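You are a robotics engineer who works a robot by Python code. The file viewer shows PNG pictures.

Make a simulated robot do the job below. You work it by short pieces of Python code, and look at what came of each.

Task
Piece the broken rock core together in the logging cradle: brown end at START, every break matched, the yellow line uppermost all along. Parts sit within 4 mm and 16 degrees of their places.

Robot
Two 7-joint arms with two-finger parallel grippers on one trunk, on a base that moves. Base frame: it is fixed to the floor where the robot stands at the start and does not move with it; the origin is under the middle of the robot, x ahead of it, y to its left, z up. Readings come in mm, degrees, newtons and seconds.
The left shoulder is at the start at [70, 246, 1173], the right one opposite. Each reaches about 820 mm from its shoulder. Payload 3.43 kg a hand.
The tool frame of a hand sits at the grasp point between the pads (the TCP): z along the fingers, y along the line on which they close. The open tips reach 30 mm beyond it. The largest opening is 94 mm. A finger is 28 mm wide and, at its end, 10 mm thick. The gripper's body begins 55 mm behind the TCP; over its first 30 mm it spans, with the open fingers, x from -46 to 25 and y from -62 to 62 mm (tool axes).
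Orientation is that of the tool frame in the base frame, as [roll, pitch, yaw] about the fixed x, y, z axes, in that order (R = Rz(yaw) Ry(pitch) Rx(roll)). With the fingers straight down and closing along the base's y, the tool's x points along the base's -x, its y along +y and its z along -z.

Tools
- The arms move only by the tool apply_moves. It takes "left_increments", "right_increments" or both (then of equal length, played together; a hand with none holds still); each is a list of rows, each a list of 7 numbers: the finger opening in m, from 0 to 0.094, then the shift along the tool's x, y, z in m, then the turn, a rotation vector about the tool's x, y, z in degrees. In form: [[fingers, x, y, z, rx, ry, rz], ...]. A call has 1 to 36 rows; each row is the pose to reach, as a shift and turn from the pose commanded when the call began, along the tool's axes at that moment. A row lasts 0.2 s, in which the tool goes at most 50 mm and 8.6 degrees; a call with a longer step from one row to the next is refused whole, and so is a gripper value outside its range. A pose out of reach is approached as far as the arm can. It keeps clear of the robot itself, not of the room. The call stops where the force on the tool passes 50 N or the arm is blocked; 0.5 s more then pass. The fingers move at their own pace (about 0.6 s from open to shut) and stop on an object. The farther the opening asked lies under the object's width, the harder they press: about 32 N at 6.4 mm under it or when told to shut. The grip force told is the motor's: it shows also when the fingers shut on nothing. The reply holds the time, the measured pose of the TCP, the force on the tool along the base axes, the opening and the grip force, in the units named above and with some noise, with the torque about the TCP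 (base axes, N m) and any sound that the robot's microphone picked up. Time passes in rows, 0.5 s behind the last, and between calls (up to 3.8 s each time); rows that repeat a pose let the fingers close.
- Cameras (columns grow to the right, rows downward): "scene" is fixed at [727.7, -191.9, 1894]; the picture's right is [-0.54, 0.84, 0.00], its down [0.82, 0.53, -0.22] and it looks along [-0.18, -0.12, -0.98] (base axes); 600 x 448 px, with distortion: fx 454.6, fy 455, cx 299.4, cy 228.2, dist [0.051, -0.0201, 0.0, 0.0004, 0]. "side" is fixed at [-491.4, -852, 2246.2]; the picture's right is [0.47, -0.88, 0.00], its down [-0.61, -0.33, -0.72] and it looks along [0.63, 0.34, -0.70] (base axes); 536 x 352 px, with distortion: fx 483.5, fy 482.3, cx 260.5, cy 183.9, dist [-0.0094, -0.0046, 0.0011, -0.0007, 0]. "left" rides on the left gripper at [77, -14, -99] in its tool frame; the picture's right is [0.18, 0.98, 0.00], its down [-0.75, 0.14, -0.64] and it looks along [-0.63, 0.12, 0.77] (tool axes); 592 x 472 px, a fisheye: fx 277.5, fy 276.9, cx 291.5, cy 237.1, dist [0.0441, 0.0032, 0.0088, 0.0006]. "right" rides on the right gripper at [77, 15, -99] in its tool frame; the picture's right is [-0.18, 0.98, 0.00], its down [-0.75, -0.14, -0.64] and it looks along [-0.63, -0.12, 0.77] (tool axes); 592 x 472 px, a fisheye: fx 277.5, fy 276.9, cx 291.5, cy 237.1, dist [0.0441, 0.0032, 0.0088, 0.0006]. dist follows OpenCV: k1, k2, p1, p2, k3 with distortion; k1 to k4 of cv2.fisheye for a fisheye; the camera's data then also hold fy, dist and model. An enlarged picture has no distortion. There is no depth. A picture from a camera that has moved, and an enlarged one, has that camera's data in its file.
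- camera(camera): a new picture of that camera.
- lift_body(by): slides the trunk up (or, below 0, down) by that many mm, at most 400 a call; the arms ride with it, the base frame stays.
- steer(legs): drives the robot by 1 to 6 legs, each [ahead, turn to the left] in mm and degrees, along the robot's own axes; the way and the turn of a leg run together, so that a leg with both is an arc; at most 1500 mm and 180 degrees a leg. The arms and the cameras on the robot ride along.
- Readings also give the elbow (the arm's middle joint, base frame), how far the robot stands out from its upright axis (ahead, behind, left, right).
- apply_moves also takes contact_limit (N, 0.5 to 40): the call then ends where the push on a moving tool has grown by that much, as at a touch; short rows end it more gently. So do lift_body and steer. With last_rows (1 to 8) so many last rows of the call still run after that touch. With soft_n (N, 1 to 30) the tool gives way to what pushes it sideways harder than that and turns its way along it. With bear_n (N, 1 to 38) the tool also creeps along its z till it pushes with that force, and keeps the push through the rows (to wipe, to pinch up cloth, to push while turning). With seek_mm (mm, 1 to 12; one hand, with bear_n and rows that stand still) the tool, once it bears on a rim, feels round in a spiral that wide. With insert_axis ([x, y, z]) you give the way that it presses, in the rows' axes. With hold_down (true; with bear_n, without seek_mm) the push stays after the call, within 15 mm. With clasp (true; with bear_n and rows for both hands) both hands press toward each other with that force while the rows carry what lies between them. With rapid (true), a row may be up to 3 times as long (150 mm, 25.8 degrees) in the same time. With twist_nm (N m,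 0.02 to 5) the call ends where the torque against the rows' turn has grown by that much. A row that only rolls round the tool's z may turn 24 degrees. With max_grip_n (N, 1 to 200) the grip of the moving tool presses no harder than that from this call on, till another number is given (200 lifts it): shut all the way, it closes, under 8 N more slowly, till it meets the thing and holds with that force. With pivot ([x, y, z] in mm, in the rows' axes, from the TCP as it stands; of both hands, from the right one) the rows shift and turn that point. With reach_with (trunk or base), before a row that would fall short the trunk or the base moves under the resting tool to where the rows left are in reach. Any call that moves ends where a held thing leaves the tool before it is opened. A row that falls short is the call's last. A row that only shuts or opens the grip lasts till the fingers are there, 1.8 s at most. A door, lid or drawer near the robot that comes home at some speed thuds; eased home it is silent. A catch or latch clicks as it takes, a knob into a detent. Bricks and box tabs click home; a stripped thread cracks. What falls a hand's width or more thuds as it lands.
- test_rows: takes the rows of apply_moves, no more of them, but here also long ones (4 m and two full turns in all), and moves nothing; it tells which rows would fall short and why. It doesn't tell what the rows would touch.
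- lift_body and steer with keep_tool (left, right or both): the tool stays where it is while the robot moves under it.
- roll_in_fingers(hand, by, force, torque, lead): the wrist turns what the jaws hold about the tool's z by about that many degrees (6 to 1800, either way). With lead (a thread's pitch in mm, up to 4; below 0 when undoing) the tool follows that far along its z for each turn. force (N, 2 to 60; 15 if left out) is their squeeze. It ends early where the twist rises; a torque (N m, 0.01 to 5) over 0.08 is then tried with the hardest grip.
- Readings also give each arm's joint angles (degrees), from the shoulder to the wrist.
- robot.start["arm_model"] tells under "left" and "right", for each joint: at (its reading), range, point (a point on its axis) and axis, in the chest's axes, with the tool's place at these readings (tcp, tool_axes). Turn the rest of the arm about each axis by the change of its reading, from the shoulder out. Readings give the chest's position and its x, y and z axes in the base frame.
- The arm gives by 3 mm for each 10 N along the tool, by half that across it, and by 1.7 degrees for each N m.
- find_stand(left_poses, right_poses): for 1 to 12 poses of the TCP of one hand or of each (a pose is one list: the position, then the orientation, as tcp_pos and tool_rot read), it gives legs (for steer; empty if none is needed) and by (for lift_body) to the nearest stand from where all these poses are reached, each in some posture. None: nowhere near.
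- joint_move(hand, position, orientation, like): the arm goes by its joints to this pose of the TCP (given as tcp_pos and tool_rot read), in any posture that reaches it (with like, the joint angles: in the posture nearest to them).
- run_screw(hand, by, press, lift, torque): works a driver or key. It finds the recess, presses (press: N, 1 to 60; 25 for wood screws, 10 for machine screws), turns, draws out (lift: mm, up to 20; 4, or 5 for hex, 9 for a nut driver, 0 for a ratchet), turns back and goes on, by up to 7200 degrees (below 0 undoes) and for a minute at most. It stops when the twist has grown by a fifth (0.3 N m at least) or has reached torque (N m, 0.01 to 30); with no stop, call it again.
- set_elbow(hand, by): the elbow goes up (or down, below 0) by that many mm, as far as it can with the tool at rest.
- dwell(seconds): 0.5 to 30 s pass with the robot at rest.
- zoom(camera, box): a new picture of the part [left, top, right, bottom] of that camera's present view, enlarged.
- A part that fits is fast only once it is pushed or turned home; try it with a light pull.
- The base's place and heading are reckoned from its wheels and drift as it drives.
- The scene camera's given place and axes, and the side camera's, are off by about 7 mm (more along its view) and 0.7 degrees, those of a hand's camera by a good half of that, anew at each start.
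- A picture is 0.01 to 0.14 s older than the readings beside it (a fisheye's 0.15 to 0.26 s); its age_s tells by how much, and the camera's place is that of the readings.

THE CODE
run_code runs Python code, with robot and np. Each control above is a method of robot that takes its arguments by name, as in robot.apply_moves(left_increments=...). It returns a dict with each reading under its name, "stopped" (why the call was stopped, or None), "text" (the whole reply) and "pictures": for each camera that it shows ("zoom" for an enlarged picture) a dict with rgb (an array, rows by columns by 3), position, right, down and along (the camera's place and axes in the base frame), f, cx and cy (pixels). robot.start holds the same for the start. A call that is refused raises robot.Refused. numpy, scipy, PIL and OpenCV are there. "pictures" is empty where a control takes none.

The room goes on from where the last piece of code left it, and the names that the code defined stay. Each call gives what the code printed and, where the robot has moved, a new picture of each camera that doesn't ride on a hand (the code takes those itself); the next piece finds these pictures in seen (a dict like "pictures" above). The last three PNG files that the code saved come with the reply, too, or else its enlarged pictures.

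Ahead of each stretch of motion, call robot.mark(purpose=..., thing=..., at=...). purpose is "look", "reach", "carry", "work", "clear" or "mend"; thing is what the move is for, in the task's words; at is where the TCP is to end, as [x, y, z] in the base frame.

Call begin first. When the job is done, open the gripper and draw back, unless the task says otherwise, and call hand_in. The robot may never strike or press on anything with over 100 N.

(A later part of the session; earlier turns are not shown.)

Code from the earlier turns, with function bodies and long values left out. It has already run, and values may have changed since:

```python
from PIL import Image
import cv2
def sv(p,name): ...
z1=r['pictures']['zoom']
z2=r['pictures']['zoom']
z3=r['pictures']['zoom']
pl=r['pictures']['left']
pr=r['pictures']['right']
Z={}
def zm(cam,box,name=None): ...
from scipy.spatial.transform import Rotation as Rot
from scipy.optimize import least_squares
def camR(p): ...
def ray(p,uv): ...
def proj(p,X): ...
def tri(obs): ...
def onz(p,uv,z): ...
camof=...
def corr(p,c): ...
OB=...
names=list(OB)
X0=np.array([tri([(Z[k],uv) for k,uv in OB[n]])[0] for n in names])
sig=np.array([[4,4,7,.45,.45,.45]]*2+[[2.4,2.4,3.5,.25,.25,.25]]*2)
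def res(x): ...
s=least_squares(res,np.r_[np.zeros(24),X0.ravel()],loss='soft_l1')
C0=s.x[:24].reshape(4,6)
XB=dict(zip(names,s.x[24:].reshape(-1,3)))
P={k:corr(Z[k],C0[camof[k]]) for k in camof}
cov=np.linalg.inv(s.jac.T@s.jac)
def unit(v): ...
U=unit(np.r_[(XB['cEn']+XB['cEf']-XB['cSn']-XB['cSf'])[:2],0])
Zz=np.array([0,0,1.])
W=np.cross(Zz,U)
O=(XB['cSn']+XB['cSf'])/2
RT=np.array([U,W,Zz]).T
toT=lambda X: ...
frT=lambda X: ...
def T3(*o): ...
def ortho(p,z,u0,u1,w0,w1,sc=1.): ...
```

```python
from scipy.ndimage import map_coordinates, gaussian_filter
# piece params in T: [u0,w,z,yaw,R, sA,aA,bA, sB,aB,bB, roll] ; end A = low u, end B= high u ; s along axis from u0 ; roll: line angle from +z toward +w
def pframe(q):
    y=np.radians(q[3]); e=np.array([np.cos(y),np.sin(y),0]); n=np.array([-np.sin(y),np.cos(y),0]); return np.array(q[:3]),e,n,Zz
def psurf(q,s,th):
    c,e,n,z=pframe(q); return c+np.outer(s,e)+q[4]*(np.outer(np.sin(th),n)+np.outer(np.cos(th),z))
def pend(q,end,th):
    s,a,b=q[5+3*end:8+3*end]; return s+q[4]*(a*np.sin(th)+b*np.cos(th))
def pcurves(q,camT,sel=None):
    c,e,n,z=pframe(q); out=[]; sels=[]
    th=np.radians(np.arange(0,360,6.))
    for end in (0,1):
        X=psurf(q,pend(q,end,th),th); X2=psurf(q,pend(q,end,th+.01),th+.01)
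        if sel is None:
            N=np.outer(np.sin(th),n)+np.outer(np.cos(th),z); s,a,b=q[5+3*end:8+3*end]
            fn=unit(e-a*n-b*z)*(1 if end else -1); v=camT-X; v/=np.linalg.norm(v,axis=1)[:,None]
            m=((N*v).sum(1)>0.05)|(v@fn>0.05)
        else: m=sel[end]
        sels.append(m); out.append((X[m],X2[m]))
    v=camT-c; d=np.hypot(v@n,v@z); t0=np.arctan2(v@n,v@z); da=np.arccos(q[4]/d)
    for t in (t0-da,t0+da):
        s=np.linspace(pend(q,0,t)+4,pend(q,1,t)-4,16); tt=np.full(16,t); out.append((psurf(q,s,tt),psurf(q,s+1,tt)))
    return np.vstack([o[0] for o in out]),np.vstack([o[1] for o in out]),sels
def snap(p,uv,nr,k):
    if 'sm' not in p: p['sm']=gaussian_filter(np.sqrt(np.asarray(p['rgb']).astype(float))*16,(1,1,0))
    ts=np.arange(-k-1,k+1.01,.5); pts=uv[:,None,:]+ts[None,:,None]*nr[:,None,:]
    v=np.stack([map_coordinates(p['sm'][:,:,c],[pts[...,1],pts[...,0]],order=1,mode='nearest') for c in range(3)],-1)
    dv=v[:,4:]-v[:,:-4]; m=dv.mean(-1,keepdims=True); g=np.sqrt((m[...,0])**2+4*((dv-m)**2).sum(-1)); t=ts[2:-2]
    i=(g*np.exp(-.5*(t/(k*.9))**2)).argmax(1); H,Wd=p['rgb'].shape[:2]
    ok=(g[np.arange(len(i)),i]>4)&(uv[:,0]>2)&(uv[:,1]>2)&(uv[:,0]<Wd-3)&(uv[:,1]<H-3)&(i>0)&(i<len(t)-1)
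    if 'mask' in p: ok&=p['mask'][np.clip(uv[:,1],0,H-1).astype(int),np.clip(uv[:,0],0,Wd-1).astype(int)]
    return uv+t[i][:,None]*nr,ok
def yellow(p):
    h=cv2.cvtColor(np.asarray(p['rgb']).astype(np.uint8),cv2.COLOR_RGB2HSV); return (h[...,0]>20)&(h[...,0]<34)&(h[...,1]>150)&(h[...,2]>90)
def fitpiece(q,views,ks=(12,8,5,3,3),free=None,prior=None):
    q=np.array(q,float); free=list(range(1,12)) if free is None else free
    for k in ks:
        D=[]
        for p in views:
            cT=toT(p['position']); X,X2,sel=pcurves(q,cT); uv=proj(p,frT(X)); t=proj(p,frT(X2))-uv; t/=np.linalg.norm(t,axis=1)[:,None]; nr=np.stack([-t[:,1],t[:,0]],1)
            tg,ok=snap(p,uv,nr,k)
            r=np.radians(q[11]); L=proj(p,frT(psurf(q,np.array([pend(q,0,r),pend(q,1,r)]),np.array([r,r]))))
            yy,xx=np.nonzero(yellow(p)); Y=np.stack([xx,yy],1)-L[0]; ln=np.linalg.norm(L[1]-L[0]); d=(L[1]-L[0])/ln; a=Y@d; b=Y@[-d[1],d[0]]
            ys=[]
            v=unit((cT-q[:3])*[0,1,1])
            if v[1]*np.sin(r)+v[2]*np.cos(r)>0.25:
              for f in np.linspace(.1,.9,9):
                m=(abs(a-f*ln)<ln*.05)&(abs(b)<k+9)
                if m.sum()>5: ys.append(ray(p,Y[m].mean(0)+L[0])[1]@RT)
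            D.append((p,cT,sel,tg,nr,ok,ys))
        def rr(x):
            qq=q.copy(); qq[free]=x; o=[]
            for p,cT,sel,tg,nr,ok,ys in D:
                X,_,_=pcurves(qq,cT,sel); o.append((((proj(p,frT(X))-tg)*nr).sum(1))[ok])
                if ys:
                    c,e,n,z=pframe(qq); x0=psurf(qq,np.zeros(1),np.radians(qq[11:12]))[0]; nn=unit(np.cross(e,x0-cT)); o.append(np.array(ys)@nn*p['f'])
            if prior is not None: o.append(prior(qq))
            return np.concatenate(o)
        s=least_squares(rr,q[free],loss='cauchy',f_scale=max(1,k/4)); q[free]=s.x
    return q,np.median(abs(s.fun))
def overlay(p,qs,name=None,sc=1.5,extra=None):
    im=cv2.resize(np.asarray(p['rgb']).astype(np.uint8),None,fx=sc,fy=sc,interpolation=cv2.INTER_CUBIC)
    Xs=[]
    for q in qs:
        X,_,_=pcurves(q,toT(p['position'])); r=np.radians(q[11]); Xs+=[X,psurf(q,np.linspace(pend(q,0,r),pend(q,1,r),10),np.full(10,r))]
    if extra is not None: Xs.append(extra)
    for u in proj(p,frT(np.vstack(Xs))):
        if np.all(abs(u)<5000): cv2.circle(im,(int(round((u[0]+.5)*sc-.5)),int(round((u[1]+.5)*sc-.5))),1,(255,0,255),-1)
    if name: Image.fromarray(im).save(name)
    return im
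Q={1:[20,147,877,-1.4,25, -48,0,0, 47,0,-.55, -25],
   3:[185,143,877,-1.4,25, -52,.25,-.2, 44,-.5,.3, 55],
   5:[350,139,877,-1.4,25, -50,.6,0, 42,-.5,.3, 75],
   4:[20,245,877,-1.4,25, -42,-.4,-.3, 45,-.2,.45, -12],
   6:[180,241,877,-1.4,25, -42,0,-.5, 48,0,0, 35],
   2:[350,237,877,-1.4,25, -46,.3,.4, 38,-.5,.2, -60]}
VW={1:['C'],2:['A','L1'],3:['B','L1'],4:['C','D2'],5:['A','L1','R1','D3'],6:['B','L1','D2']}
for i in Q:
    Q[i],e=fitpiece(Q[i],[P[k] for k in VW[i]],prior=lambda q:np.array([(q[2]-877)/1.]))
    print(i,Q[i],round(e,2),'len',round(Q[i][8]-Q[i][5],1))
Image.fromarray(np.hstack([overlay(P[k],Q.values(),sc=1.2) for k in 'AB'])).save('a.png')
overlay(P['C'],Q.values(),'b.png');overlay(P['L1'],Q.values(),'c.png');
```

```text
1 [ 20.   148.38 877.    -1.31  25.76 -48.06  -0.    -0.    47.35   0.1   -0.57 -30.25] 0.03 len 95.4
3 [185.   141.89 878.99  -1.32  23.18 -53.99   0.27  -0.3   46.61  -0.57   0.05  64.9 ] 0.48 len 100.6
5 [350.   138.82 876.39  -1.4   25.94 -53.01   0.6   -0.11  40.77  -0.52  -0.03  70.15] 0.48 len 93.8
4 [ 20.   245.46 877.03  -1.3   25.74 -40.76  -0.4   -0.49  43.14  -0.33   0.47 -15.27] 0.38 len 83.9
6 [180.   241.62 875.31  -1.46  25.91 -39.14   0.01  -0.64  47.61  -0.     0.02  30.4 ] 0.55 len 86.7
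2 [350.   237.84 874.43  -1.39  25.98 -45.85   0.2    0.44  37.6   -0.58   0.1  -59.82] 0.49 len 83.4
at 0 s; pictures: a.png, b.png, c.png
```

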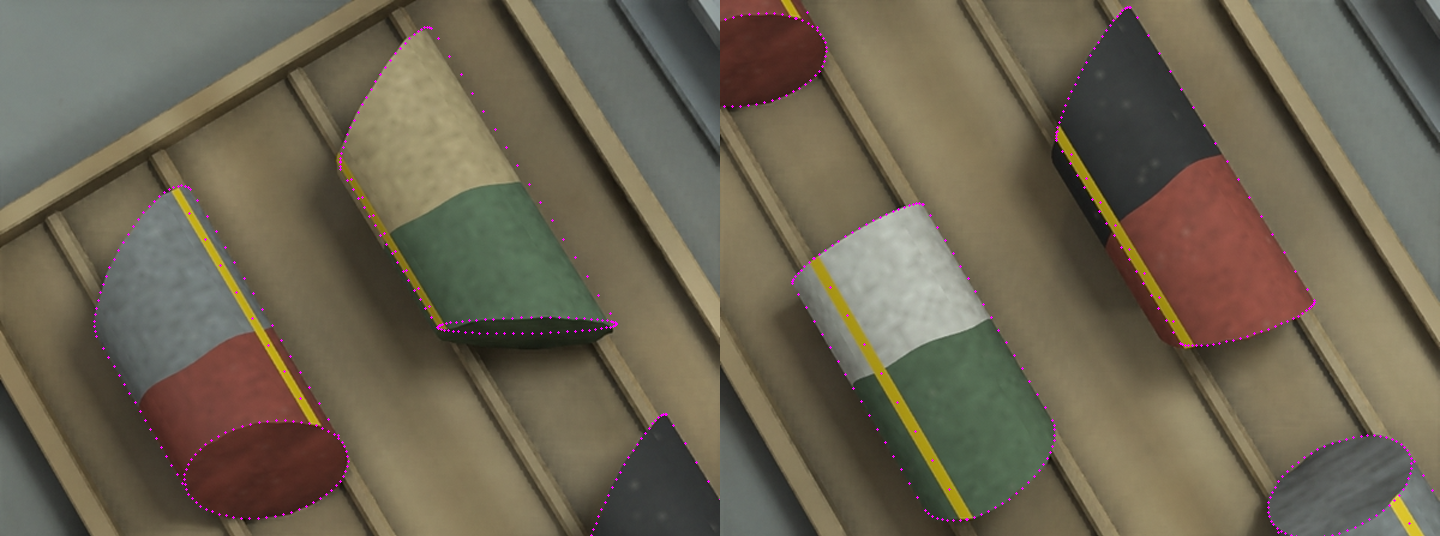

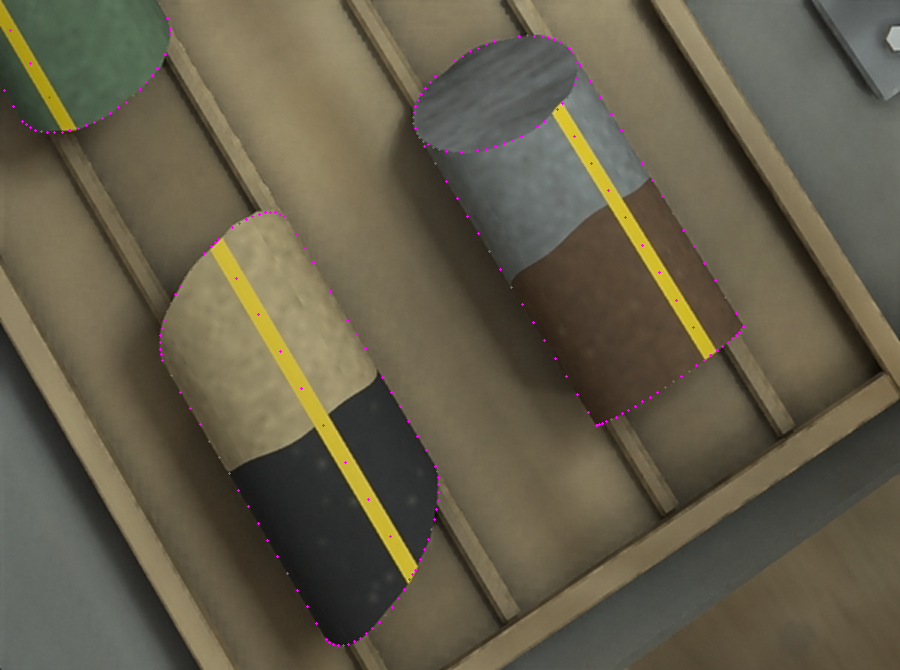

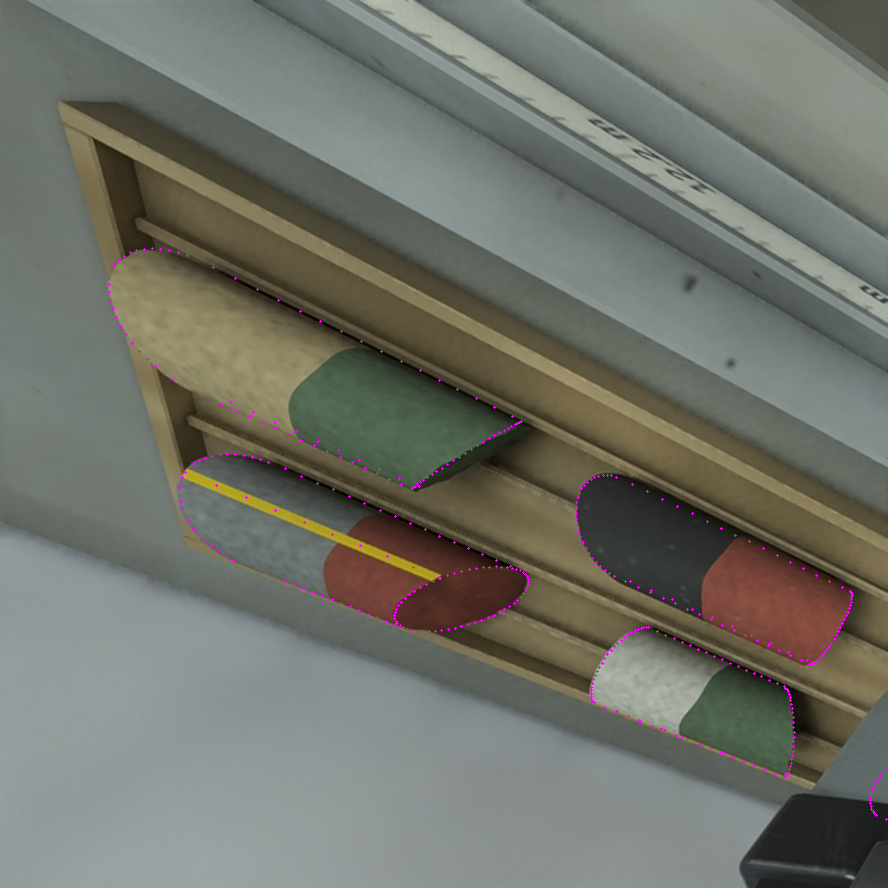

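```python
Q[5][5:8]=[-55,.6,.05]; Q[5][1]=139.5;Q[3][1]=144; Q[3][11]=55
VW[5]=['A','L1','R1']; VW[6]=['B','L1']
pri=lambda q:np.array([(q[2]-875)/.3,(q[4]-25.9)/.1])
for i in Q:
    Q[i][2]=875;Q[i][4]=25.9
    Q[i],e=fitpiece(Q[i],[P[k] for k in VW[i]],ks=(8,5,3,3),free=[1,3,5,6,7,8,9,10,11])
    print(i,Q[i],round(e,2),'len',round(Q[i][8]-Q[i][5],1))
Image.fromarray(np.hstack([overlay(P[k],Q.values(),sc=1.2) for k in 'AB'])).save('a.png')
Image.fromarray(np.hstack([overlay(P[k],Q.values(),sc=1.3) for k in ['D2','D3']])).save('b.png')
Image.fromarray(np.hstack([overlay(P[k],Q.values(),sc=1.2) for k in ['L1','R1']])).save('c.png')
FL={1:0,2:1,3:0,4:0,5:1,6:0}
def final_ends(i):
    q=Q[i]; r=np.radians(q[11]); o=[]
    for e in (0,1):
        s,a,b=q[5+3*e:8+3*e]; a2=a*np.cos(r)-b*np.sin(r); b2=a*np.sin(r)+b*np.cos(r)
        o.append((a2,-b2) if FL[i] else (a2,b2))
    return np.array(o[::-1] if FL[i] else o)
for i in range(1,7): print(i,final_ends(i).ravel())
print(sum(Q[i][8]-Q[i][5] for i in Q))
```

```text
1 [ 20.   148.41 875.    -1.32  25.9  -48.08  -0.    -0.01  47.39   0.1   -0.57 -30.18] 0.02 len 95.5
3 [185.   144.48 875.    -1.3   25.9  -50.84   0.31  -0.36  43.6   -0.62   0.12  44.96] 0.46 len 94.4
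5 [350.   139.78 875.    -2.12  25.9  -54.54   0.56  -0.    40.7   -0.54  -0.    64.18] 0.85 len 95.2
4 [ 20.   245.72 875.    -1.32  25.9  -39.83  -0.39  -0.54  43.37  -0.34   0.45 -14.97] 0.52 len 83.2
6 [180.   241.77 875.    -1.32  25.9  -39.3    0.01  -0.63  48.21  -0.01   0.    30.11] 0.49 len 87.5
2 [350.   237.77 875.    -1.41  25.9  -45.99   0.2    0.44  37.81  -0.58   0.08 -60.13] 0.5 len 83.8
1 [-0.01 -0.01 -0.2  -0.54]
2 [-0.22 -0.54  0.48 -0.05]
3 [ 0.47 -0.03 -0.53 -0.35]
4 [-0.52 -0.42 -0.22  0.52]
5 [-0.23  0.48  0.25 -0.51]
6 [ 0.32 -0.54 -0.01 -0.  ]
539.6629585445936
at 0 s; pictures: a.png, b.png, c.png
```

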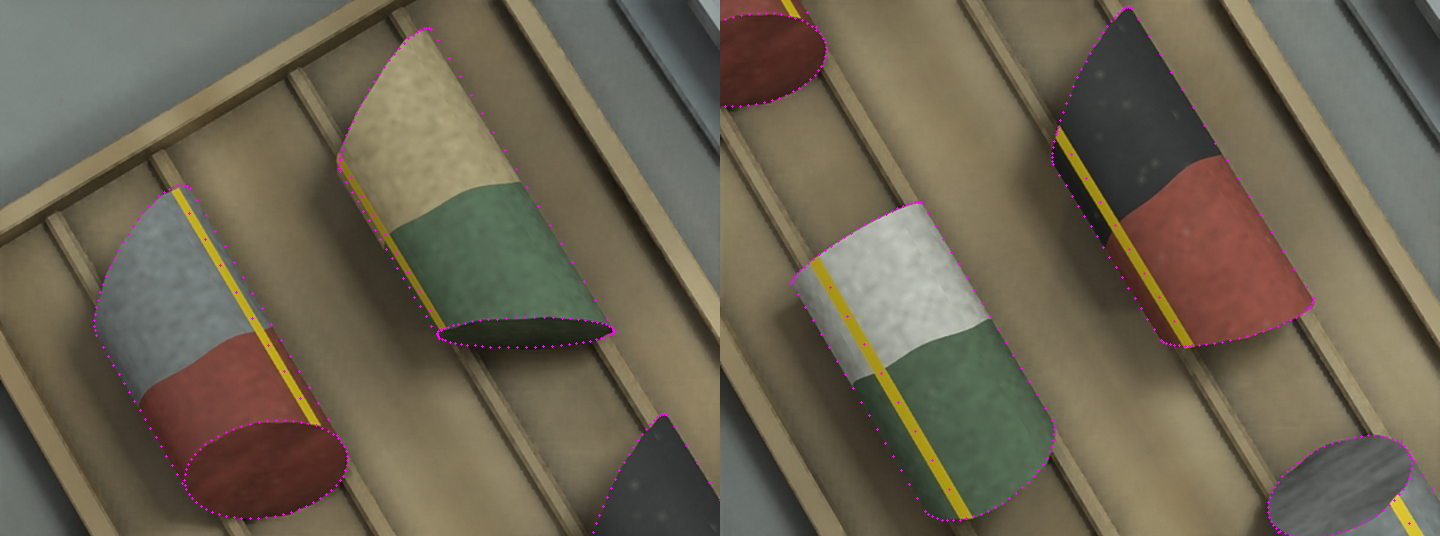

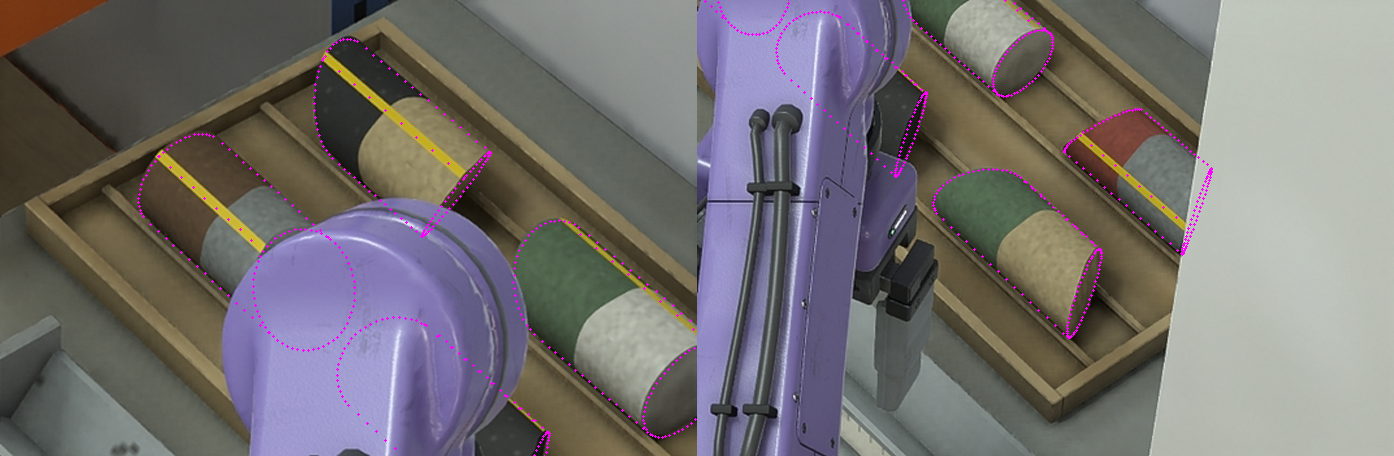

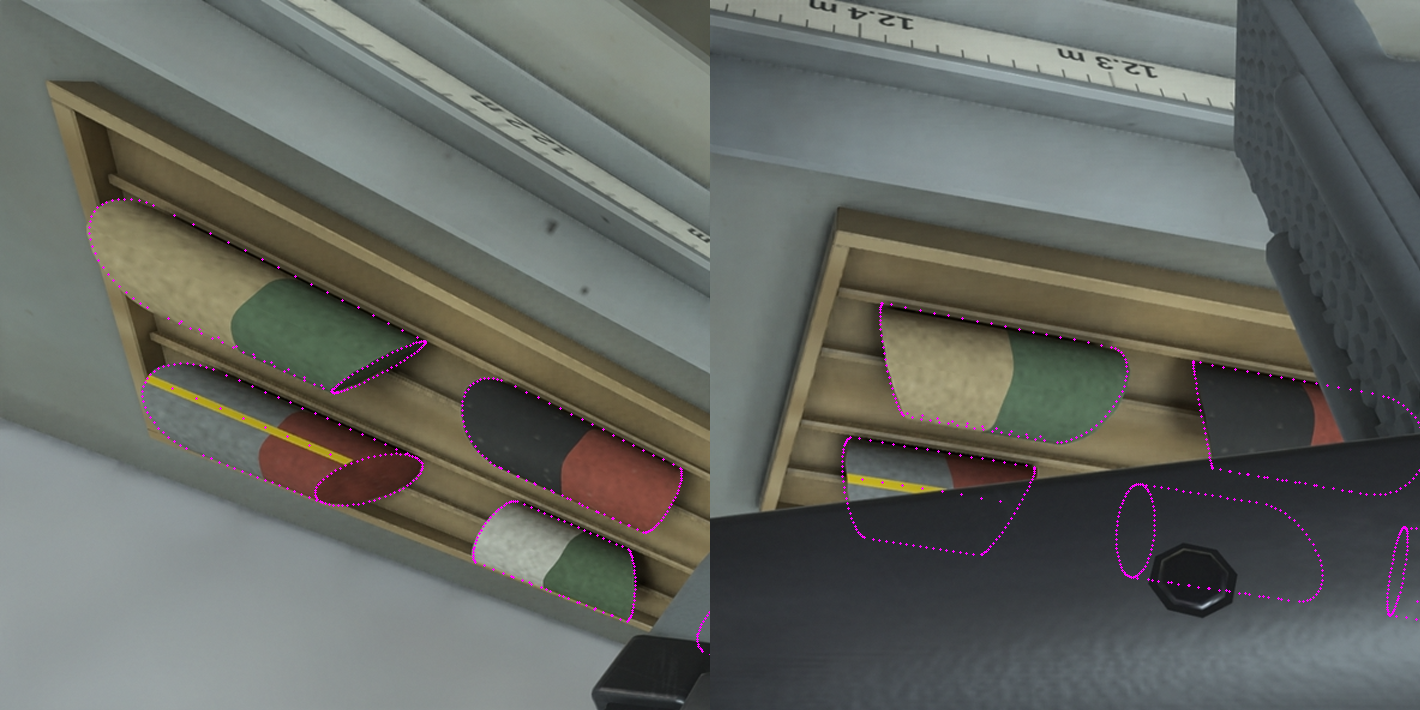

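```python
Q[5][1]=140.65;Q[5][3]=-1.32
Q[5],e=fitpiece(Q[5],[P[k] for k in VW[5]],ks=(4,3,3),free=[5,6,7,8,9,10,11]);print(Q[5],e,final_ends(5))
Z['sd']=robot.start['pictures']['side'];camof['sd']=1;P['sd']=corr(Z['sd'],C0[1])
def vert(*o):
    A=[];b=[]
    for k,uv in o:
        oo,d=ray(P[k],uv); n=unit([-d[1],d[0]]); A.append(n);b.append(n@oo[:2])
    x=np.linalg.lstsq(np.array(A),np.array(b),rcond=None)[0]; return toT(np.r_[x,0])[:2],np.array(A)@x-b
print('rack upright',vert(('sc',(590,372)),('sd',(189,200)),('pl',(352,220)),('pr',(520,205))))
print('partition edge',vert(('sc',(267,10)),('pr',(100,27)),('S4',(240,250))))
print('partition edge2',vert(('sc',(246,5)),('pr',(100,60))))
for z in (600,700,800,900): print(z,'beam',toT(onz(P['sc'],(530,380),z)),toT(onz(P['sc'],(430,445),z)))
print('side-cam wall rays',[toT(onz(P['sd'],uv,z)) for uv,z in [((345,160),850),((345,160),1200),((450,160),1200)]])
print('robot base outline',[onz(P['sc'],uv,120) for uv in [(373,193),(380,247),(412,270),(403,151),(445,143),(513,215)]])
Image.fromarray(cv2.resize(np.asarray(Z['sd']['rgb']).astype(np.uint8),None,fx=2.4,fy=2.4,interpolation=cv2.INTER_CUBIC)).save('a.png')
Image.fromarray(cv2.resize(np.asarray(Z['sc']['rgb']).astype(np.uint8),None,fx=2,fy=2,interpolation=cv2.INTER_CUBIC)).save('b.png')
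Image.fromarray(cv2.resize(np.asarray(Z['pr']['rgb']).astype(np.uint8),None,fx=2,fy=2,interpolation=cv2.INTER_CUBIC)).save('c.png')
```

```text
[350.   140.65 875.    -1.32  25.9  -54.45   0.58  -0.    40.09  -0.55  -0.01  60.34] 0.9135966522295258 [[-0.27  0.48]
 [ 0.29 -0.5 ]]
rack upright (array([-127.82,  -66.32]), array([ -1.75, -14.45,   3.86,  11.29]))
partition edge (array([ 732.06, -213.54]), array([ 1.45,  0.01, -1.46]))
partition edge2 (array([ 741.26, -166.71]), array([-0., -0.]))
600 beam [-386.56 -305.82  600.  ] [-367.09   16.12  600.  ]
700 beam [-352.7  -271.39  700.  ] [-334.72   25.84  700.  ]
800 beam [-318.83 -236.95  800.  ] [-302.35   35.56  800.  ]
900 beam [-284.97 -202.51  900.  ] [-269.98   45.29  900.  ]
side-cam wall rays [array([114.94, 576.31, 850.  ]), array([ 370.38,  249.45, 1200.  ]), array([ 590.13,  517.47, 1200.  ])]
robot base outline [array([  96.2 , -251.86,  120.  ]), array([ 272.62, -111.82,  120.  ]), array([282.22,  39.92, 120.  ]), array([-128.26, -243.12,  120.  ]), array([-254.11, -115.41,  120.  ]), array([-131.43,  262.69,  120.  ])]
at 0 s; pictures: a.png, b.png, c.png
```

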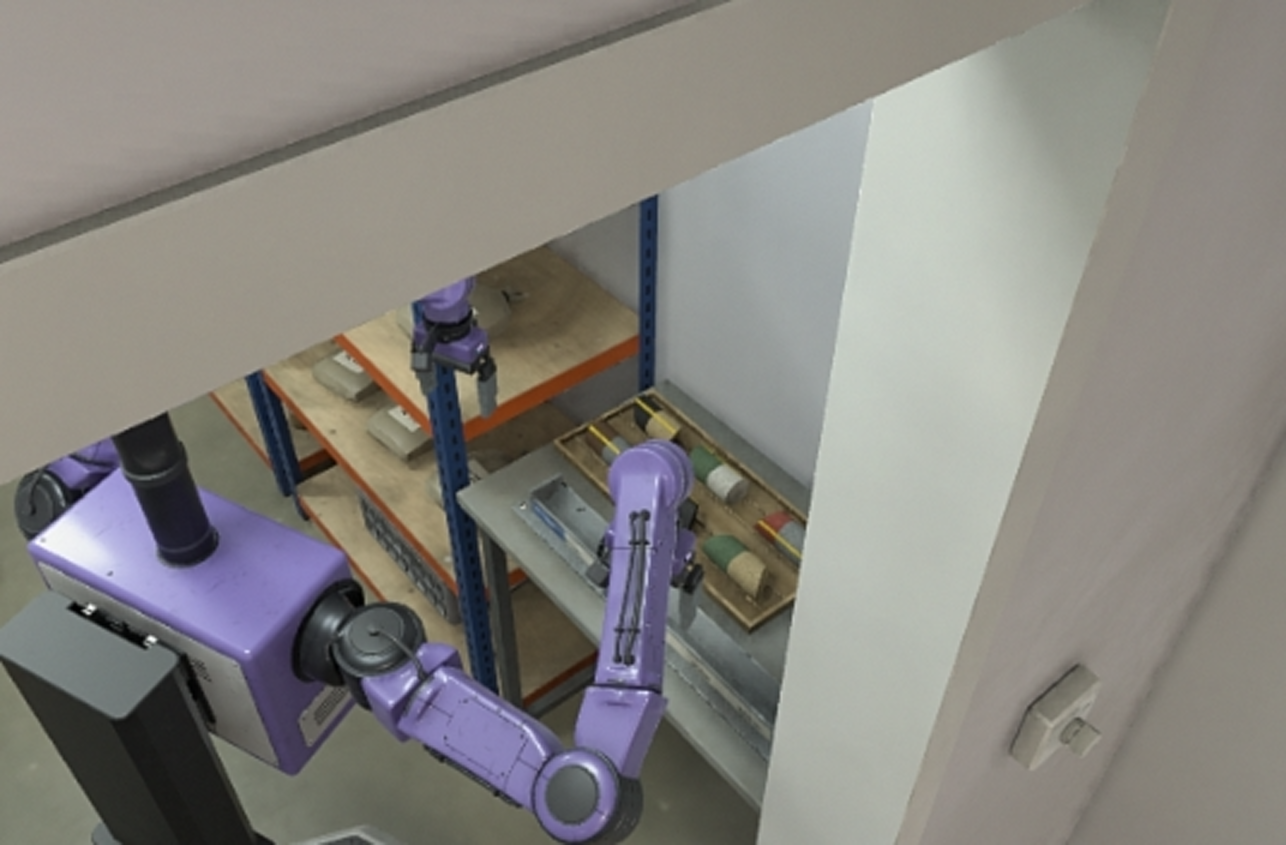

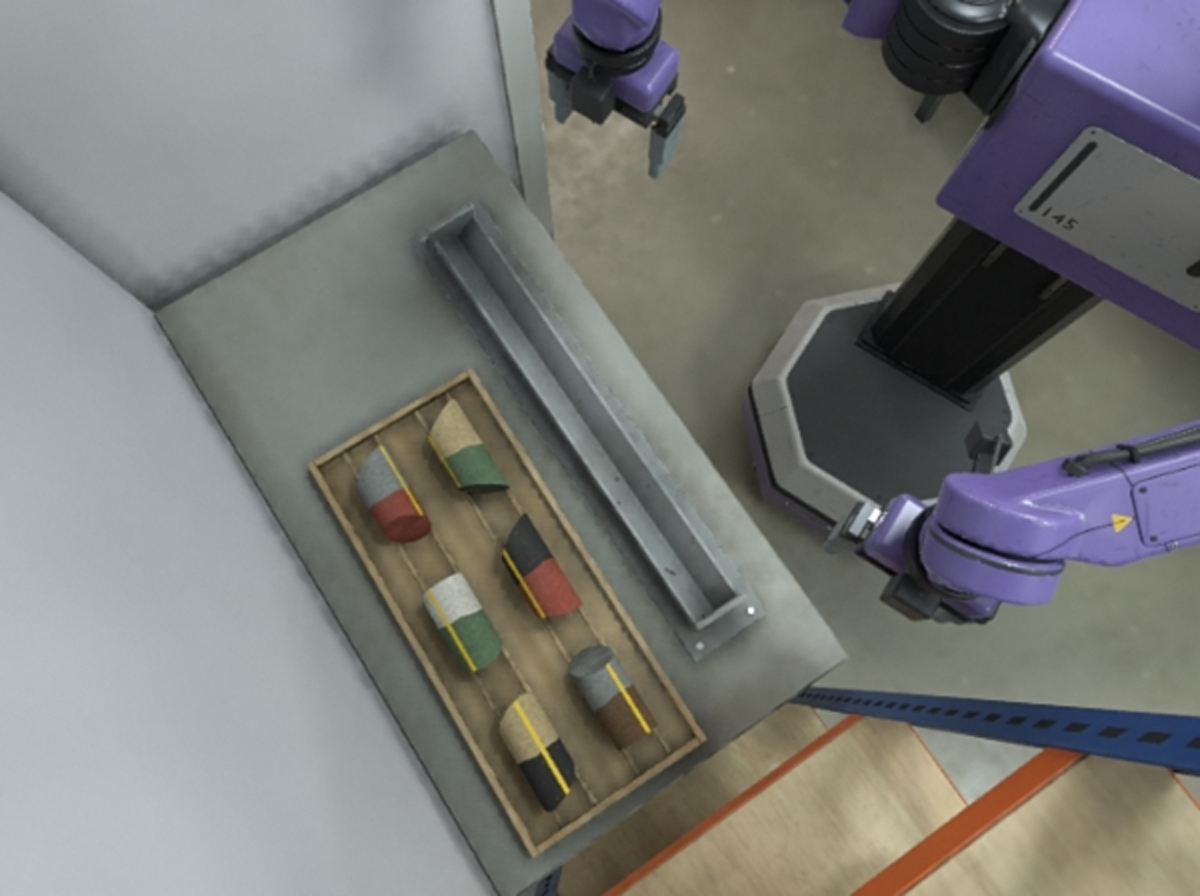

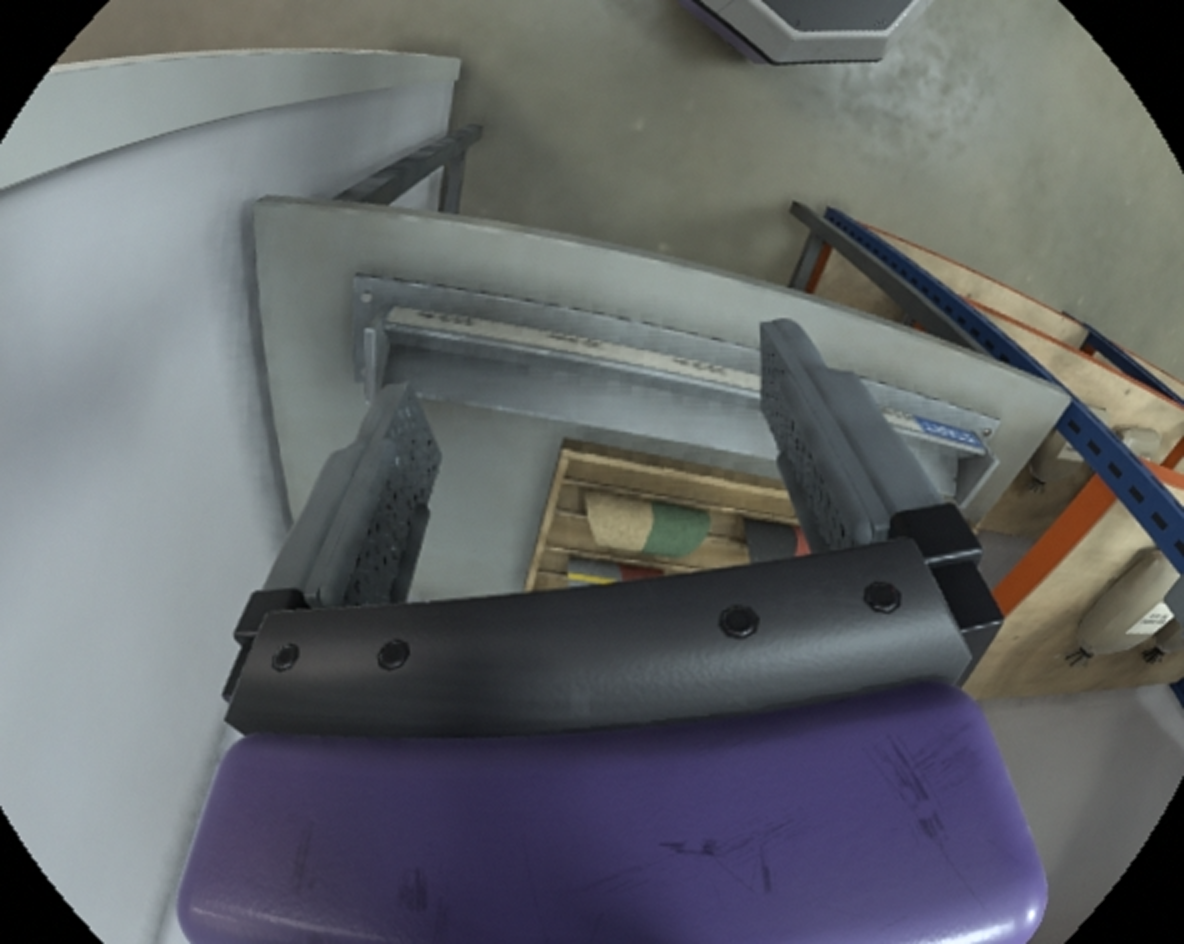

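```python
def section(p,u,w0=-45,w1=45,z0=840,z1=915,sc=7):
    ww,zz=np.meshgrid(np.arange(w0,w1,1/sc),np.arange(z1,z0,-1/sc))
    X=frT(np.stack([np.full(ww.size,u),ww.ravel(),zz.ravel()],1)); uv=proj(p,X).astype(np.float32)
    im=cv2.remap(np.asarray(p['rgb']).astype(np.uint8),uv[:,0].reshape(ww.shape),uv[:,1].reshape(ww.shape),cv2.INTER_CUBIC)
    im=np.clip((im.astype(float)-40)*1.9,0,255).astype(np.uint8)
    for w in range(int(np.ceil(w0/10))*10,w1,10):
        for z in range(z0,z1,10): cv2.circle(im,(int((w-w0)*sc),int((z1-z)*sc)),2 if (w%50==0 and z%50==0) else 1,(255,0,0),-1)
    return im
Image.fromarray(np.vstack([np.hstack([section(P['S2'],586),section(P['R3'],36)]),np.hstack([section(P['D1'],36),section(P['L2'],36)])])).save('a.png')
def profile(p,us,w0,w1,zref,yaw=0,u0=0,thr=2.0):
    ws=np.arange(w0,w1,.1); uu,ww=np.meshgrid(us,ws)
    X=frT(np.stack([uu.ravel(),(ww+(uu-u0)*np.tan(np.radians(yaw))).ravel(),np.full(uu.size,zref)],1)); uv=proj(p,X)
    g=map_coordinates(np.asarray(p['rgb']).astype(float).mean(2),[uv[:,1],uv[:,0]],order=3).reshape(uu.shape).mean(1)
    d=np.gradient(gaussian_filter(g,2))*10
    from scipy.signal import find_peaks
    pk,_=find_peaks(abs(d),height=thr,prominence=thr*.7)
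    return toT(p['position'])[1:],[(round(float(ws[i]),1),int(d[i])) for i in pk]
print('S1',profile(P['S1'],np.arange(50,90,1.),-60,60,888))
print('S2',profile(P['S2'],np.arange(490,560,1.),-60,60,888))
print('L2',profile(P['L2'],np.arange(110,150,1.),-60,60,888))
print('R2',profile(P['R2'],np.arange(480,525,1.),-70,60,888))
print('D1',profile(P['D1'],np.arange(60,90,1.),-70,60,888))
print('tray S5',profile(P['S5'],np.arange(-58,-42,.5),80,320,855,-1.32,20))
print('tray A',profile(P['A'],np.arange(408,420,.5),80,320,855,-1.32,20))
print('tray R1',profile(P['R1'],np.arange(410,422,.5),60,320,855,-1.32,20))
```

```text
S1 (array([ 142.76, 1902.6 ]), [(-45.4, -2), (-43.0, 20), (-41.8, 2), (-29.2, 23), (-28.4, -2), (-26.1, 4), (-25.3, -98), (-24.5, 4), (2.2, -2), (3.5, -2), (4.4, 38), (8.5, 2), (21.5, 2), (26.8, 26), (29.7, 3), (30.7, -109), (31.6, 6), (32.7, -4), (34.5, -36), (45.9, 10), (52.8, -39), (54.6, -49), (57.3, 37)])
S2 (array([ 142.76, 1902.6 ]), [(-45.5, -3), (-43.2, 21), (-41.9, -6), (-30.3, -2), (-29.5, 41), (-28.7, -4), (-25.4, -38), (-24.6, 2), (1.6, -3), (4.2, 16), (6.6, 4), (26.6, 15), (30.5, -32), (31.4, 2), (32.4, -4), (34.4, -43), (35.3, 2), (45.6, 4), (54.4, -36), (56.7, 11)])
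L2 (array([-176.9 , 1238.69]), [(-59.5, -2), (-57.1, -2), (-50.6, -2), (-44.0, -23), (-43.2, 91), (-42.1, -80), (-41.4, 46), (-40.2, -6), (-39.6, 4), (-38.7, 40), (-37.8, -2), (-36.4, 2), (-35.7, -7), (-33.3, -67), (-32.4, 16), (-31.1, 61), (-30.4, -15), (-27.8, 3), (-27.0, -59), (-14.2, -5), (-13.3, 32), (-11.3, 3), (-2.6, 2), (24.7, 3), (27.5, 3), (28.4, -57), (29.3, 3), (52.7, -10), (57.2, 2)])
R2 (array([-219.02, 1250.76]), [(-68.9, -13), (-67.3, 2), (-66.1, 61), (-64.1, -21), (-59.8, -2), (-54.3, -2), (-47.8, -6), (-45.9, 67), (-44.5, -13), (-43.8, 14), (-41.2, -3), (-40.2, 9), (-36.4, -7), (-34.2, 5), (-33.4, -87), (-32.5, 15), (-30.8, 44), (-30.1, -9), (-26.7, -30), (-25.3, -2), (-17.0, -3), (-14.1, 2), (25.0, 11), (28.8, -22), (37.1, 2)])
D1 (array([-725.47, 2243.95]), [(-69.4, 80), (-68.2, -8), (-67.1, -20), (-65.3, -3), (-50.5, -5), (-48.7, -13), (-47.5, -18), (-46.4, 8), (-44.7, 59), (-43.2, -21), (-41.7, 15), (-40.3, -24), (-38.8, 60), (-37.4, -86), (-36.2, 8), (-35.5, -10), (-34.5, 31), (-33.3, -11), (-32.1, 59), (-31.0, -12), (-29.0, 7), (-27.8, -58), (-26.7, 7), (-25.7, -3), (-23.4, -2), (-17.7, -7), (-15.2, 9), (-12.2, 3), (24.4, 6), (27.0, 6), (28.2, -51), (29.5, 8), (56.8, -4), (59.4, -10)])
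tray S5 (array([ 142.76, 1902.6 ]), [(82.5, -3), (84.4, -7), (85.3, 82), (86.2, -3), (87.7, -3), (91.8, 5), (92.7, -66), (94.0, -44), (95.0, 6), (98.8, 16), (122.1, -3), (123.8, -6), (124.7, 38), (125.5, -4), (126.2, 11), (128.4, 5), (129.3, -73), (130.1, 8), (130.9, -40), (132.8, 25), (163.1, -3), (165.2, -4), (166.1, 37), (166.9, -7), (167.7, 19), (168.6, -3), (170.8, -49), (171.6, 5), (172.3, -32), (174.1, 28), (191.5, -2), (204.3, 2), (221.0, -4), (221.8, 38), (222.6, -3), (223.3, 2), (225.8, 5), (226.6, -71), (227.3, 5), (228.0, -41), (229.6, 31), (248.4, -2), (260.3, -2), (263.4, 30), (264.2, -4), (265.0, 17), (267.3, 4), (268.2, -58), (269.5, -34), (271.1, 32), (298.2, -2), (299.8, 4), (300.5, -4), (301.3, 64), (302.5, 5), (308.0, 3), (309.6, -85), (310.4, 8), (316.1, 12)])
tray A (array([ 142.76, 1902.6 ]), [(96.2, 3), (97.0, 5), (97.8, 6), (98.5, 8), (99.3, 7), (100.0, 8), (100.8, 8), (101.5, 7), (102.2, 7), (103.1, 8), (103.8, 8), (104.6, 7), (105.3, 7), (106.0, 7), (106.8, 8), (107.5, 7), (108.3, 7), (109.1, 7), (109.8, 6), (110.5, 6), (111.4, 6), (112.2, 6), (112.8, 6), (113.6, 6), (116.7, -2), (120.3, -2), (122.1, 15), (124.5, 19), (126.0, 11), (128.3, 5), (129.1, -34), (129.9, 3), (130.7, -22), (132.6, 13), (135.1, 2), (141.9, -3), (163.8, -4), (165.9, 36), (166.7, -4), (167.5, 28), (170.6, -53), (171.4, 8), (172.1, -63), (172.9, 8), (174.0, 37), (202.5, 2), (205.0, 2), (209.1, 2), (216.7, -5), (218.9, -4), (220.6, -5), (221.4, 35), (223.1, 7), (224.0, 20), (224.7, -7), (225.6, 3), (226.4, -41), (227.7, -24), (229.4, 22), (236.3, 2), (256.6, -4), (261.4, -5), (262.3, -4), (263.1, 44), (263.9, -5), (264.8, 29), (267.1, 3), (267.8, -54), (268.5, 5), (269.2, -58), (270.8, 36), (286.4, -2), (292.2, -15), (293.4, -16), (294.8, -15), (295.8, -16), (296.9, -16)])
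tray R1 (array([-219.02, 1250.76]), [(60.3, -33), (61.4, 2), (75.8, -8), (77.4, -15), (83.1, 2), (89.7, -6), (90.9, 68), (92.2, -7), (93.0, 2), (97.8, 5), (99.1, -49), (100.4, 4), (119.9, -7), (121.8, -8), (124.5, 52), (125.8, -4), (127.4, -8), (129.0, 2), (130.4, -16), (131.8, 3), (137.0, 2), (160.2, -7), (162.6, -7), (165.7, 50), (167.2, -6), (168.3, 2), (169.4, -2), (170.3, 2), (171.8, -17), (215.1, -9), (219.1, -5), (220.8, 55), (224.2, -15), (227.0, -11), (232.4, 2), (255.2, -8), (257.7, -8), (260.1, -4), (261.8, 48), (263.6, -8), (265.0, 3), (268.2, -11), (289.2, -2), (292.6, -22), (294.3, 4), (295.3, -2), (299.1, -5)])
at 0 s; pictures: a.png
```

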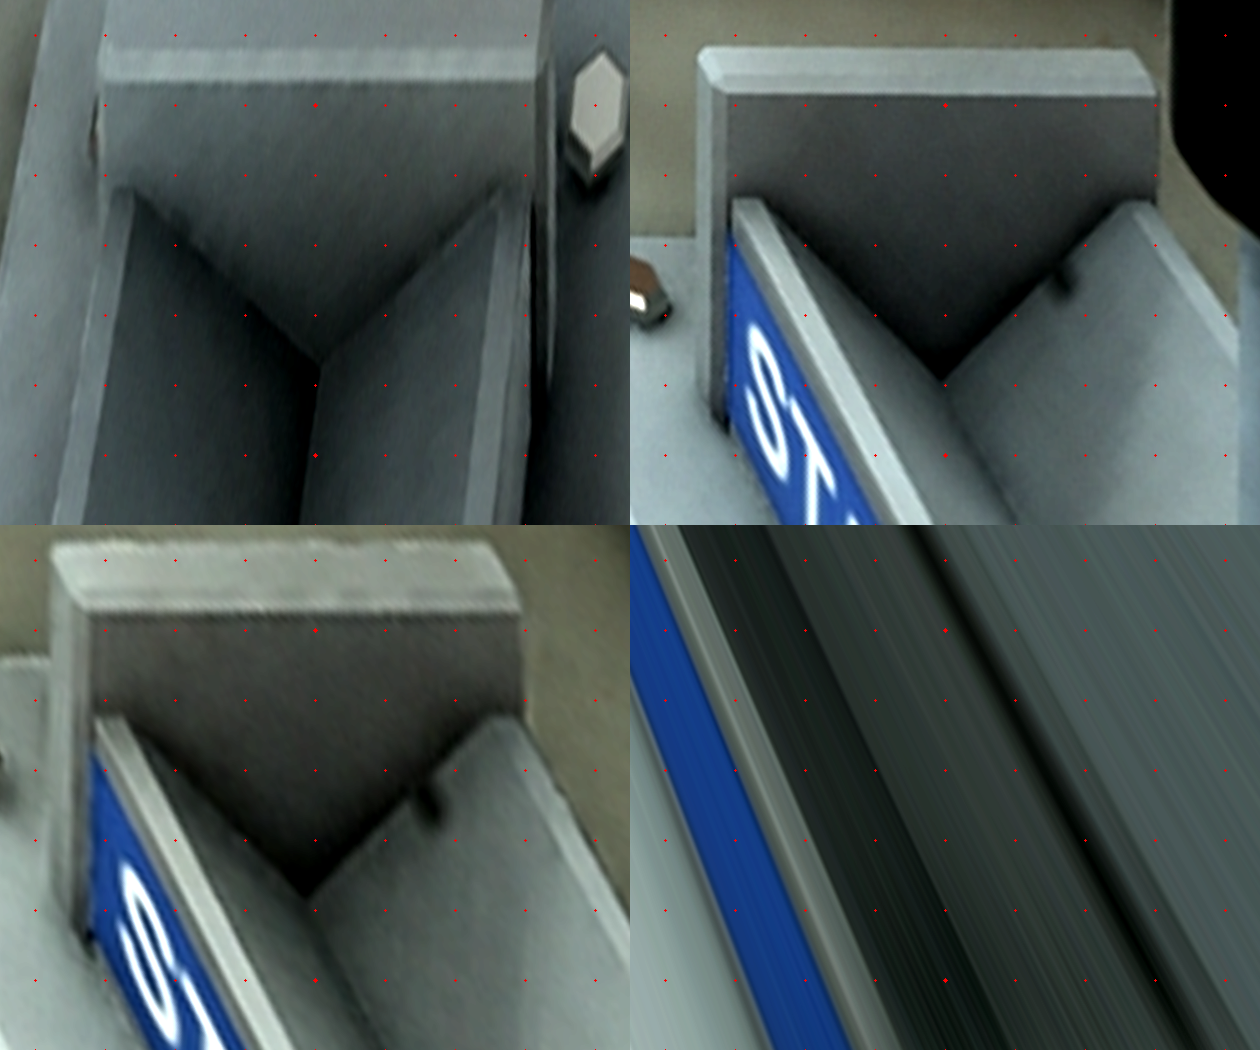

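```python
AM=robot.start['arm_model']
def fk(hand,q):
    m=AM[hand]; R=np.eye(3); t=np.zeros(3); pts=[];axs=[]
    for i in range(7):
        p=R@np.array(m['point'][i])+t; a=R@unit(m['axis'][i]); pts.append(p);axs.append(a)
        Ri=Rot.from_rotvec(a*np.radians(q[i]-m['at'][i])).as_matrix(); R=Ri@R; t=Ri@(t-p)+p
    return R@np.array(m['tcp'])+t,R@np.array(m['tool_axes']).T,np.array(pts),np.array(axs)
def ik(hand,q,p,R,n=40):
    q=np.array(q,float); rg=np.array(AM[hand]['range'])
    for _ in range(n):
        p0,R0,pts,axs=fk(hand,q); e=np.r_[(p-p0)/300,Rot.from_matrix(R@R0.T).as_rotvec()]
        J=np.vstack([np.cross(axs,p0-pts).T/300,axs.T]); Ji=J.T@np.linalg.inv(J@J.T+1e-4*np.eye(6))
        g=np.clip(rg[:,0]+25-q,0,None)-np.clip(q-rg[:,1]+25,0,None)
        dq=np.degrees(Ji@e)+(np.eye(7)-Ji@J)@g*.1; dq*=min(1,10/max(abs(dq).max(),1e-9)); q=np.clip(q+dq,rg[:,0],rg[:,1])
        if np.linalg.norm(e)<5e-4 and _>1: break
    return q,np.linalg.norm(e)*300,pts
D=5.5
def toolT(c,tilt,yaw,d=None):
    # tool pose in T for a core-axis point c; tilt: hand leans toward +w ; yaw 0: camera toward START, 180: toward END
    d=D if d is None else d
    R=Rot.from_euler('x',-tilt,degrees=True).as_matrix()@Rot.from_euler('z',yaw,degrees=True).as_matrix()@np.diag([-1.,1,-1])
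    return np.array(c,float)-R[:,2]*(30-d),R
LEN={i:Q[i][8]-Q[i][5] for i in Q}
CEN={i:pframe(Q[i])[0]+pframe(Q[i])[1]*(Q[i][5]+Q[i][8])/2 for i in Q}
UP={};s=36
for i in range(1,7): UP[i]=s+LEN[i]/2; s+=LEN[i]
print(CEN,UP,s)
TI={1:[-24],2:[-22,22,-15],3:[15,-15,15],4:[-15],5:[22,-22,15],6:[10,-20,0]}
def seq(y0,yf):
    S=[]
    for i in range(1,7):
        y=yf if FL[i] else y0
        S.append((f'a{i}',CEN[i]+[0,0,80],TI[i][0],y))
        for t in TI[i]: S.append((f'g{i}',CEN[i],t,y))
        S.append((f'l{i}',CEN[i]+[0,0,80],TI[i][-1],y)); S.append((f'h{i}',np.array([UP[i],0,960.]),0,y0)); S.append((f'p{i}',np.array([UP[i],0,897.]),0,y0))
    return S
def simulate(hand,turn,dist,zc,y0,yf,verbose=False):
    Rb=Rot.from_euler('z',turn,degrees=True).as_matrix(); pb=Rb@[dist,0,0]+[0,0,zc]
    q=np.array(AM[hand]['at']); p,R,_,_=fk(hand,q); rg=np.array(AM[hand]['range'])
    x=RT.T@Rb@R[:,0]; ys=np.degrees(np.arctan2(-x[1],-x[0]))
    prev=(toT(Rb@p+pb)-[0,0,30-D],0,ys); out=[]
    for n,c,t,y in seq(y0,yf):
        k=int(max(np.linalg.norm(c-prev[0])/60,abs(y-prev[2])/25,abs(t-prev[1])/12))+1; em=0
        for f in np.arange(1,k+1)/k:
            pT,R_=toolT(prev[0]+(c-prev[0])*f,prev[1]+(t-prev[1])*f,prev[2]+(y-prev[2])*f)
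            q,e,pts=ik(hand,q,Rb.T@(frT(pT)-pb),Rb.T@RT@R_,12); em=max(em,e)
        prev=(c,t,y); mg=np.minimum(q-rg[:,0],rg[:,1]-q); el=toT(Rb@pts[3]+pb); out.append((n,em,mg.min(),mg.argmin()+1,el))
        if verbose: print(n,t,np.round(q),round(em,1),np.round(el))
    b=min(out,key=lambda o:o[2]); E=np.array([o[4] for o in out])
    print(hand,turn,dist,zc,y0,yf,'robot',np.round(toT(pb)[:2]),'err',round(max(o[1] for o in out),1),'margin',b[0],round(b[2]),'j',b[3],'elbow',np.round(E.min(0)),np.round(E.max(0)))
for a in [('left',-48,210,1173,0,180),('left',-58,210,1173,0,180),('left',-70,210,1173,0,180),('right',0,200,1173,0,180),('right',0,200,1173,180,0),('right',0,200,1173,180,360),('right',-15,200,1173,180,360),('right',-15,200,1173,0,180)]: simulate(*a)
```

```text
{1: array([ 19.65, 148.41, 875.  ]), 3: array([181.38, 144.56, 875.  ]), 5: array([342.82, 140.82, 875.  ]), 4: array([ 21.77, 245.68, 875.  ]), 6: array([184.45, 241.67, 875.  ]), 2: array([345.91, 237.87, 875.  ])} {1: np.float64(83.73595413004713), 2: np.float64(173.37409859192582), 3: np.float64(262.49929045700094), 4: np.float64(351.32033006264106), 5: np.float64(440.189628383824), 6: np.float64(531.2157558535115)} 574.9706230744125
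left -48 210 1173 0 180 robot [ 249. -414.] err 888.8 margin a1 0 j 1 elbow [ -38. -348.  912.] [ 255.   12. 1445.]
left -58 210 1173 0 180 robot [ 280. -432.] err 210.7 margin a1 0 j 1 elbow [   9. -165. 1207.] [ 325.   33. 1455.]
left -70 210 1173 0 180 robot [ 313. -461.] err 265.8 margin a1 0 j 1 elbow [  89. -229. 1228.] [ 410.   24. 1455.]
right 0 200 1173 0 180 robot [  82. -419.] err 210.7 margin a1 0 j 7 elbow [ 146. -168. 1198.] [ 517.   27. 1449.]
right 0 200 1173 180 0 robot [  82. -419.] err 6.0 margin a5 0 j 7 elbow [ 310. -315.  997.] [ 572.   30. 1254.]
right 0 200 1173 180 360 robot [  82. -419.] err 196.5 margin a2 0 j 7 elbow [ 304. -322. 1066.] [ 563.   23. 1342.]
right -15 200 1173 180 360 robot [ 132. -405.] err 218.7 margin a2 0 j 7 elbow [ 269. -311. 1033.] [ 657.  -13. 1195.]
right -15 200 1173 0 180 robot [ 132. -405.] err 79.6 margin a1 0 j 7 elbow [ 214. -215. 1116.] [ 588.  -18. 1433.]
at 0 s; pictures: none, as the robot has not moved
```

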